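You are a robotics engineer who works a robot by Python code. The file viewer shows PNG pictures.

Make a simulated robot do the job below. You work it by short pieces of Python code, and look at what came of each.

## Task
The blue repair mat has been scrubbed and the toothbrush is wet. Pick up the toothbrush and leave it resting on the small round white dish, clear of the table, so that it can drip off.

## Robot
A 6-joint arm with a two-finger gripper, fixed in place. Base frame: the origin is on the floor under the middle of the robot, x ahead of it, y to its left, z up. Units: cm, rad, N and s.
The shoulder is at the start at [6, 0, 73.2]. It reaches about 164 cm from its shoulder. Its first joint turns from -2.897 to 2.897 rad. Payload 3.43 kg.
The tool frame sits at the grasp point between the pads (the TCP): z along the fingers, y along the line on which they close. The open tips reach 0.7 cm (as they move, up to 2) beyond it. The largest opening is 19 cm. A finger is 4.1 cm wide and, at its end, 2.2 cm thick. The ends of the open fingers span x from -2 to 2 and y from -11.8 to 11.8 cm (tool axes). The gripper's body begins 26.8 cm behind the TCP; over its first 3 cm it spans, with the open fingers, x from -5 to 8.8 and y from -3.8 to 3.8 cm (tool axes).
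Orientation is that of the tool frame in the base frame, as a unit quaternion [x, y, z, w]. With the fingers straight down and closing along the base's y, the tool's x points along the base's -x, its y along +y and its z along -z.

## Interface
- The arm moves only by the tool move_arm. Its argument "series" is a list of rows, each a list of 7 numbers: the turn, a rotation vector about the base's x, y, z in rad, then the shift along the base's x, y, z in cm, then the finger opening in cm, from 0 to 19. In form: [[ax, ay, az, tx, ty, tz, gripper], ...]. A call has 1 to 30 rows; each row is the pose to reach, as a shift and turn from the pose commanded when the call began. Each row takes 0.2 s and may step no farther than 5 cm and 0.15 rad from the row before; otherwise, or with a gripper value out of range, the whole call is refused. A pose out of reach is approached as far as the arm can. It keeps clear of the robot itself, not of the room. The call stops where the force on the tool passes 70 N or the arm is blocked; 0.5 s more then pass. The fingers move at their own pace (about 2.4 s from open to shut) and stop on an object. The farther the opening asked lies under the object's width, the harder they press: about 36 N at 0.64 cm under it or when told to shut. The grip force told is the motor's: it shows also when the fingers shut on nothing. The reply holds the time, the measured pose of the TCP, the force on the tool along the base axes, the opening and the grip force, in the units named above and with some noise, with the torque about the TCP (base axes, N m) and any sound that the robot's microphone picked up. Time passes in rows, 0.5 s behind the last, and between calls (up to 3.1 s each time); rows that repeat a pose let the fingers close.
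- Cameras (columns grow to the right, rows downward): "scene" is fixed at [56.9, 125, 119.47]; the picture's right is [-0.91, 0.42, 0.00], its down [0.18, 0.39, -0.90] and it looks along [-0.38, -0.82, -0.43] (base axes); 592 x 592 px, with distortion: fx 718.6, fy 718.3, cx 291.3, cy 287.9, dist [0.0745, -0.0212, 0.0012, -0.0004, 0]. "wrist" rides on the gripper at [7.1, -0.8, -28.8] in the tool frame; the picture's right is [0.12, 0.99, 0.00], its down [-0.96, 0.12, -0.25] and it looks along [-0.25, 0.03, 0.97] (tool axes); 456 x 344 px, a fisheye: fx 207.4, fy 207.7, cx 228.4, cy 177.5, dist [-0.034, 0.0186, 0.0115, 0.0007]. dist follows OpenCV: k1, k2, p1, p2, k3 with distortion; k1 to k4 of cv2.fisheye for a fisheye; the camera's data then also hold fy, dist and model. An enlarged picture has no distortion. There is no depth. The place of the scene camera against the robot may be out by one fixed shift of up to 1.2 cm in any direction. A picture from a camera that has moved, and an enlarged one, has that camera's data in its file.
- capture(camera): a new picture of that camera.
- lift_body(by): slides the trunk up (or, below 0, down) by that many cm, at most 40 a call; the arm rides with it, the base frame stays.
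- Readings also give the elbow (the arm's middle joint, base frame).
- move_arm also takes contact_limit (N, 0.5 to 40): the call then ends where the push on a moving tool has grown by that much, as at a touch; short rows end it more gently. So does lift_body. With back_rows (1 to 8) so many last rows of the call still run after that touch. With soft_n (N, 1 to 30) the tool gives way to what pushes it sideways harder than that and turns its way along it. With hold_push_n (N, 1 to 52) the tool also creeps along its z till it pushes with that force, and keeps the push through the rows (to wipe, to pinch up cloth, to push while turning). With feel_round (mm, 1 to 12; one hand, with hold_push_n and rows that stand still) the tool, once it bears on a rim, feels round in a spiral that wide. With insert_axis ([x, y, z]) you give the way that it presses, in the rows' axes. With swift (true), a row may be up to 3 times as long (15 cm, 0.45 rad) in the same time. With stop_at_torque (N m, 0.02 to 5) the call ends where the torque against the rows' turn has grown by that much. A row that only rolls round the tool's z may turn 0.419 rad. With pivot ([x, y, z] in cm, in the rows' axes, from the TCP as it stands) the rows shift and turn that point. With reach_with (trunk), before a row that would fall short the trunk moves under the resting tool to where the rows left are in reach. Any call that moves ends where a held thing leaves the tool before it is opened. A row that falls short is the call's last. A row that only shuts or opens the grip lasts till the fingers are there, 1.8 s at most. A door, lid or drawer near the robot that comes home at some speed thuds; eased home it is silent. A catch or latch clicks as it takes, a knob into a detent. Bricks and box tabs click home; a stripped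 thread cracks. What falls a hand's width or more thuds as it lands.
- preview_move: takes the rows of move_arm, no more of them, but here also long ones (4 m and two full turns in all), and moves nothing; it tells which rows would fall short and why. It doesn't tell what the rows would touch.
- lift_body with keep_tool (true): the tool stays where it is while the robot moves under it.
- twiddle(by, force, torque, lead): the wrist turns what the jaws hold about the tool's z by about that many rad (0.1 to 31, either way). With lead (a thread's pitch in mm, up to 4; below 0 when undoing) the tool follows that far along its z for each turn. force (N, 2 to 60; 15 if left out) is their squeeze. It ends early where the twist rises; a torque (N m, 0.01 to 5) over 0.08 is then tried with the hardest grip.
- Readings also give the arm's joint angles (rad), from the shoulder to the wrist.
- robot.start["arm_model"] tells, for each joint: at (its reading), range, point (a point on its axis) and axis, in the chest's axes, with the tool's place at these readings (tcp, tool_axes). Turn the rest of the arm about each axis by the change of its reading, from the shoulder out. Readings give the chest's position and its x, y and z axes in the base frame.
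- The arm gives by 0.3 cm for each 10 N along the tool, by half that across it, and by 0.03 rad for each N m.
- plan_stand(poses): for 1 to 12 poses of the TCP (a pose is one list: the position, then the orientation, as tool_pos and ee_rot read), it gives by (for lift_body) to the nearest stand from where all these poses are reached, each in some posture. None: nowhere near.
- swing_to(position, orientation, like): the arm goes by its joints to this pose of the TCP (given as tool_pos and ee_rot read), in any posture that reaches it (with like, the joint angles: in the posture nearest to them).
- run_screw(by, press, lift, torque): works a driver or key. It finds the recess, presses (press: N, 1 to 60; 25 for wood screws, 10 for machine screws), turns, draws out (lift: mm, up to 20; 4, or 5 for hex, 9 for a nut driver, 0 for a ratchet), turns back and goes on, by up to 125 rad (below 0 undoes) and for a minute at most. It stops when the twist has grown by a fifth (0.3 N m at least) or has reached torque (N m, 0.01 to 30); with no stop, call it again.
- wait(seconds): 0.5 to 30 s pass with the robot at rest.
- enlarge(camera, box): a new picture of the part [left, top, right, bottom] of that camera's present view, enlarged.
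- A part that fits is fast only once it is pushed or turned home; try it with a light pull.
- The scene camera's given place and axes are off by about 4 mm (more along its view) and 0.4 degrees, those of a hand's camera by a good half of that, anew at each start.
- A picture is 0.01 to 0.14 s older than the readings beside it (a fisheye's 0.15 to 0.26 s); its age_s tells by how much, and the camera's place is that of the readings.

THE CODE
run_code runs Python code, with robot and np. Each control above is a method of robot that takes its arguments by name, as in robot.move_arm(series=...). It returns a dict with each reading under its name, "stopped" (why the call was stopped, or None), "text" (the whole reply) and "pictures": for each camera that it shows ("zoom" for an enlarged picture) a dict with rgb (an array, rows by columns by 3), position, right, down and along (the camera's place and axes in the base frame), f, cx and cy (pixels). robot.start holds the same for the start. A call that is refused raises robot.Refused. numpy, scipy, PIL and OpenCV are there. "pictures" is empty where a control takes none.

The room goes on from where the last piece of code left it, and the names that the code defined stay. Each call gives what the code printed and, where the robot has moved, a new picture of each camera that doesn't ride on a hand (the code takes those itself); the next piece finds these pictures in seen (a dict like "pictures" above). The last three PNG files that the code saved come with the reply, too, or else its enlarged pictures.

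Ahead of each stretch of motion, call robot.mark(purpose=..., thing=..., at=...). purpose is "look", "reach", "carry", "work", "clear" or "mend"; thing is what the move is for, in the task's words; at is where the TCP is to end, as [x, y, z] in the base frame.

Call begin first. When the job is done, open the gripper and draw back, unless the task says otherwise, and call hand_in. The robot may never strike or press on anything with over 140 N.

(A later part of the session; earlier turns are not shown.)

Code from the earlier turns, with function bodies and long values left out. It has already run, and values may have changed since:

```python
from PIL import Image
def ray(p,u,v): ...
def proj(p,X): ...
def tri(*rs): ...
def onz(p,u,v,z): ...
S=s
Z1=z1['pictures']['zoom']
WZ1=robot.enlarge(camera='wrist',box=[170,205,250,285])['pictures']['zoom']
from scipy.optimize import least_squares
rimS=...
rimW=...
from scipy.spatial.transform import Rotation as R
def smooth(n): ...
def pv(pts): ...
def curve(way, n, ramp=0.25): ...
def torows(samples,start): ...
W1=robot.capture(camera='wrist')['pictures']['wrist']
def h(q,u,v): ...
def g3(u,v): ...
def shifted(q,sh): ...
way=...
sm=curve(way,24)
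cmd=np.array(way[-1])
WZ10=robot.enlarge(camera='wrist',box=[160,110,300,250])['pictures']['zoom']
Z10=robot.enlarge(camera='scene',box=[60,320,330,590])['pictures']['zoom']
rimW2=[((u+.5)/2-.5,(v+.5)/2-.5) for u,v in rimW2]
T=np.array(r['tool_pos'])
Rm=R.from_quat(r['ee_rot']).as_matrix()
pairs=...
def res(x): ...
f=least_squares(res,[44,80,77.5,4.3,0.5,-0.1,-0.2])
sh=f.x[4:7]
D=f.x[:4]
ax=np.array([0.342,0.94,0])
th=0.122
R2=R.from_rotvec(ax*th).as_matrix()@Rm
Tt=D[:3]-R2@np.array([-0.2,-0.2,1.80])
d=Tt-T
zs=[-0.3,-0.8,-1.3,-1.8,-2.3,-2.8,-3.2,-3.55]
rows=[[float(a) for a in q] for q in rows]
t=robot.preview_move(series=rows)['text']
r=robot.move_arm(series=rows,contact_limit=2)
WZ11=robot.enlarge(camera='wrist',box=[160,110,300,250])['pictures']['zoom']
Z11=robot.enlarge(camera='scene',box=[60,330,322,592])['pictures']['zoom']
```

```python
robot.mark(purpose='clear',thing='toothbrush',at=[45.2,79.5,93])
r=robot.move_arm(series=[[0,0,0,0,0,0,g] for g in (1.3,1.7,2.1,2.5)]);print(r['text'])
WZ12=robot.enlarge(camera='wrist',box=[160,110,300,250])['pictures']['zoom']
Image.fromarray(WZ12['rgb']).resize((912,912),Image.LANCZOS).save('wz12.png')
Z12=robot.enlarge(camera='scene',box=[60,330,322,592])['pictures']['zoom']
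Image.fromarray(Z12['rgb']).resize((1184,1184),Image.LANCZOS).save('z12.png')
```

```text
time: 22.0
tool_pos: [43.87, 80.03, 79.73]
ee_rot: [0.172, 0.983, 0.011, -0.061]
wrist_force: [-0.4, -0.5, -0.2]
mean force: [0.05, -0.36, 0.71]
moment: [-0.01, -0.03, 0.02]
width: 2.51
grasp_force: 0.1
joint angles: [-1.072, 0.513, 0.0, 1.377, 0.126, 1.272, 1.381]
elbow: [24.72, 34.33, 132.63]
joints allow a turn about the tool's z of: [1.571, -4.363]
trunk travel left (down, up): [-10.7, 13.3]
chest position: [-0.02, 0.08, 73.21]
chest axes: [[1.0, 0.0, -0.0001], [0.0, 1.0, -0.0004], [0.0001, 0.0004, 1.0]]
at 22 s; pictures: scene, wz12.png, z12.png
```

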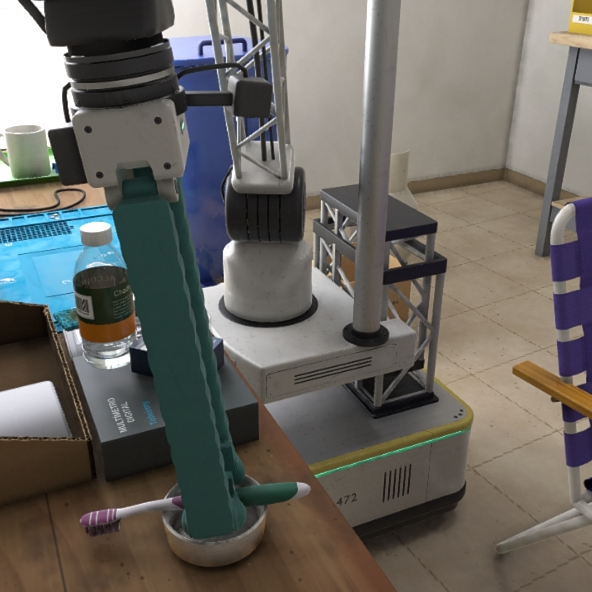

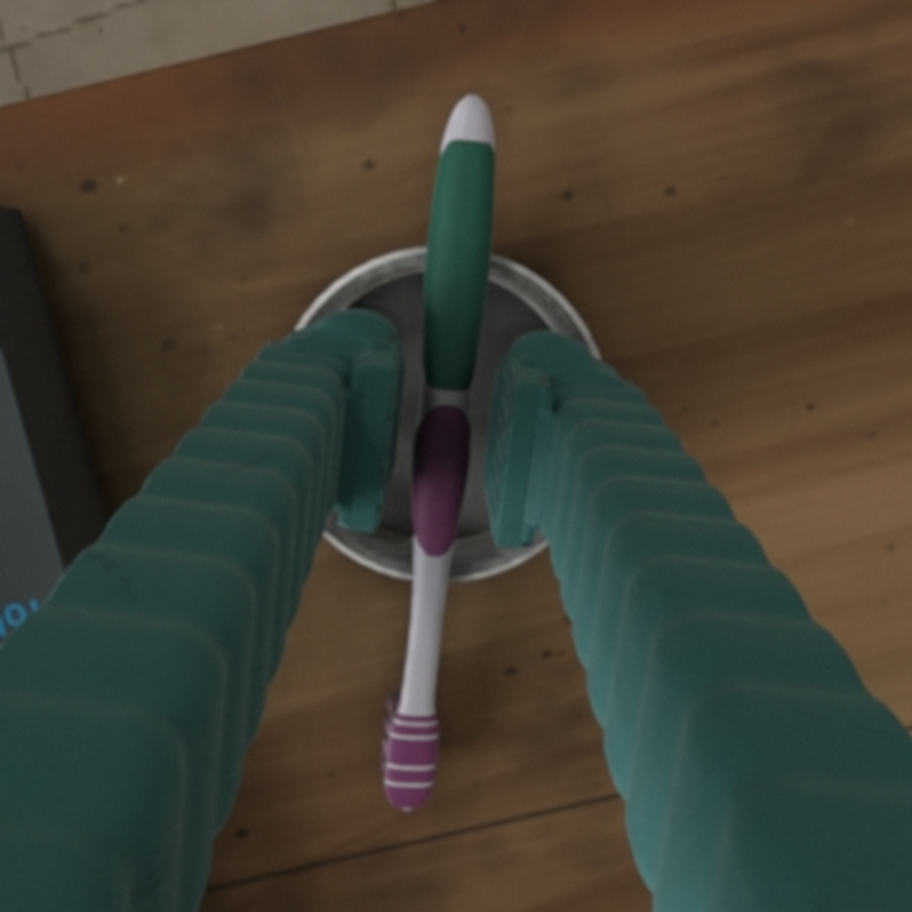

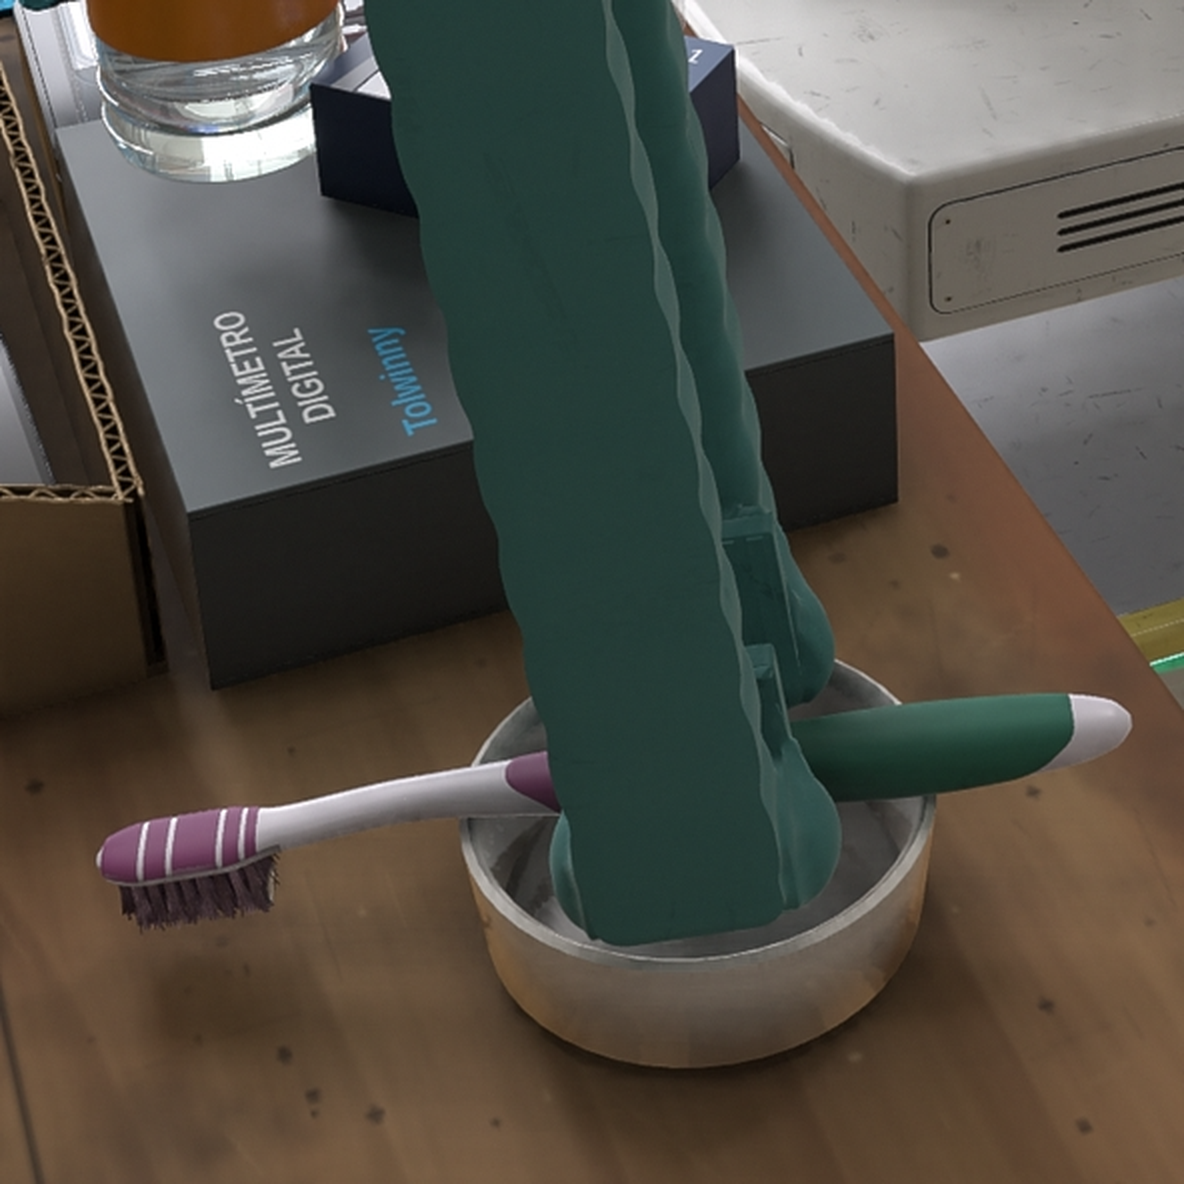

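```python
zs=[0.5,1.5,3,5,7.5,10,12.3,14,15]
gs=[2.5,2.5,3.5,5,6.5,8,9,10,10]
rows=[[*[float(a) for a in -ax*th*max(0,(zz-3)/12)],0,0,zz,g] for zz,g in zip(zs,gs)]
t=robot.preview_move(series=rows)['text'];print(t);assert 'every row' in t
robot.mark(purpose='clear',thing='toothbrush',at=[43.9,80.0,94.7])
r=robot.move_arm(series=rows);print(r['text'])
WZ13=robot.enlarge(camera='wrist',box=[170,105,290,225])['pictures']['zoom']
Image.fromarray(WZ13['rgb']).resize((912,912),Image.LANCZOS).save('wz13.png')
Z13=robot.enlarge(camera='scene',box=[60,330,322,592])['pictures']['zoom']
Image.fromarray(Z13['rgb']).resize((1184,1184),Image.LANCZOS).save('z13.png')
print('head tip',tri(h(WZ12,406,811),h(shifted(Z12,sh),97,860)))
print('tail',tri(h(WZ12,473,94),h(shifted(Z12,sh),1132,722)))
X=tri(h(WZ12,409,785),h(shifted(Z12,sh),140,840))[0]
o,d_=h(shifted(Z12,sh),150,930)
for off in (0,0.5):
    t=(X[1]+off-o[1])/d_[1];print('lowest bristle',o+t*d_)
```

```text
every row is in reach
time: 24.3
tool_pos: [43.93, 79.9, 94.65]
ee_rot: [0.174, 0.985, 0.0, 0.0]
wrist_force: [0.7, 0.3, -0.1]
moment: [0.0, 0.01, 0.0]
width: 9.96
grasp_force: 0.0
joint angles: [-1.127, 0.483, 0.0, 1.129, 0.0, 1.531, 1.477]
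elbow: [22.11, 33.45, 133.89]
joints allow a turn about the tool's z of: [1.396, -4.363]
trunk travel left (down, up): [-10.7, 13.3]
chest position: [-0.01, 0.09, 73.21]
chest axes: [[1.0, 0.0, -0.0001], [0.0, 1.0, -0.0004], [0.0001, 0.0004, 1.0]]
head tip (array([54.08758716, 76.48342131, 77.28697022]), [0.0174403324638671, 0.017440332463872138])
tail (array([36.27528188, 82.3725928 , 78.67147412]), [0.004198828244569247, 0.004198828244559101])
lowest bristle [53.37978122 76.7513916  75.56832567]
lowest bristle [53.42066096 77.2513916  76.02766096]
at 24 s; pictures: scene, wz13.png, z13.png
```

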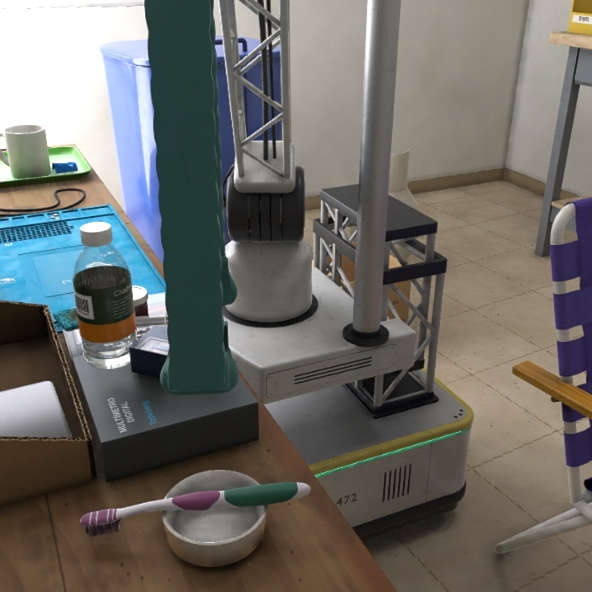

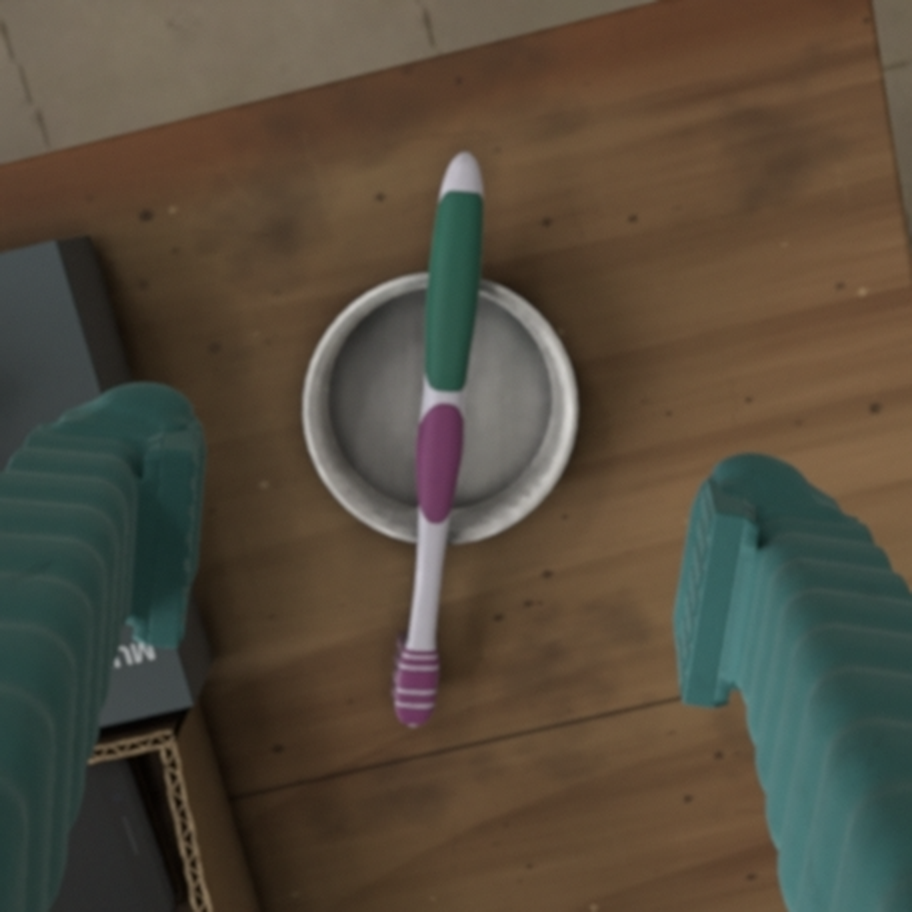

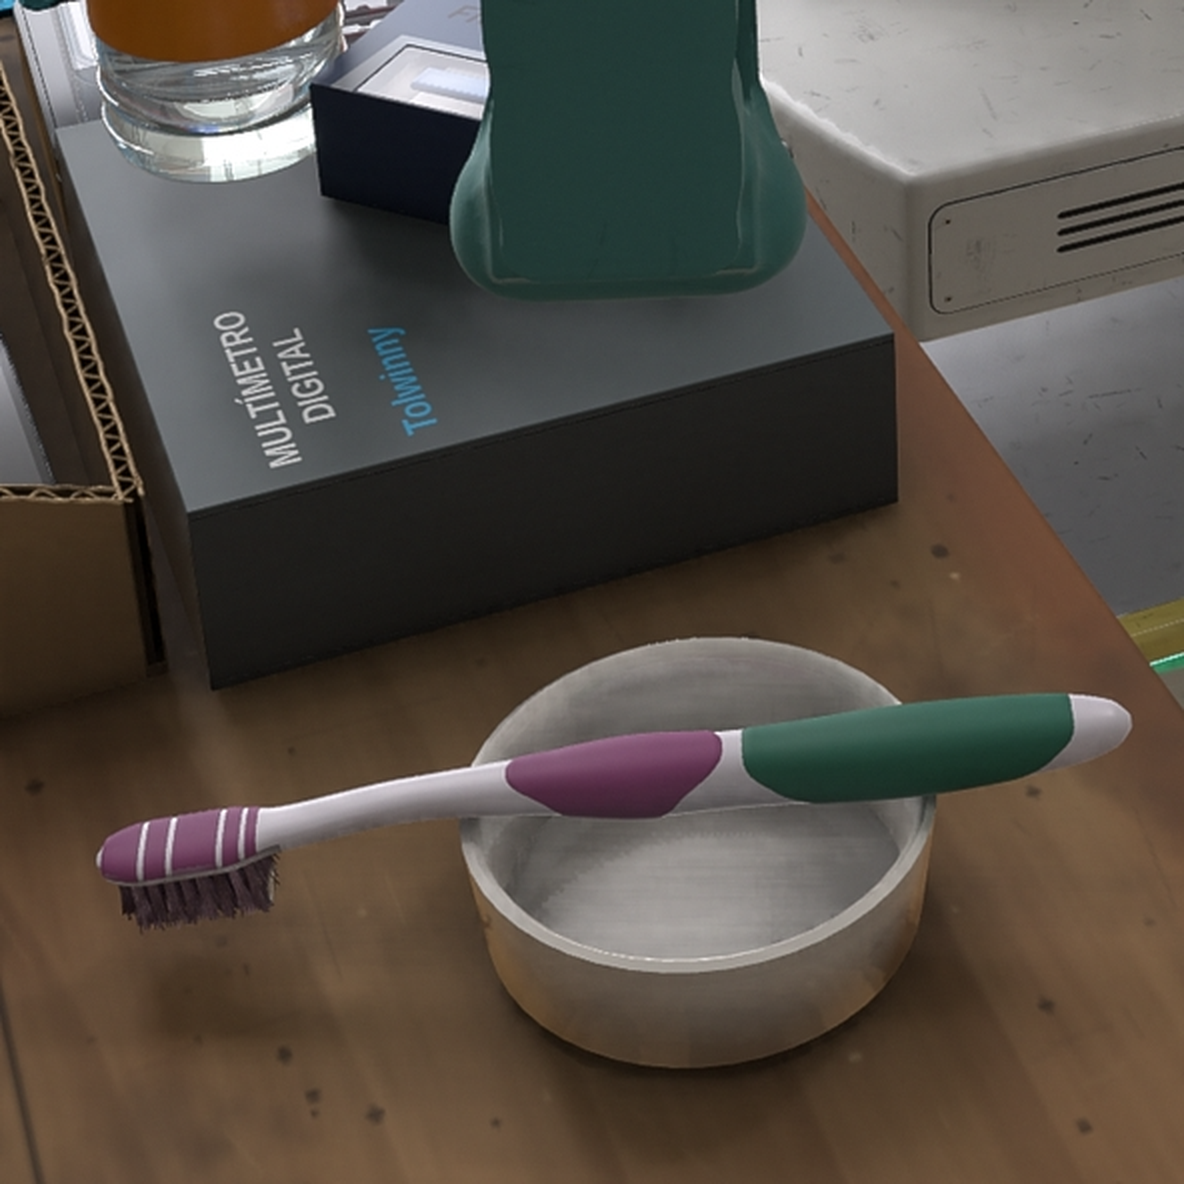

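Request:
hand_in()

```text
Handed in.
```

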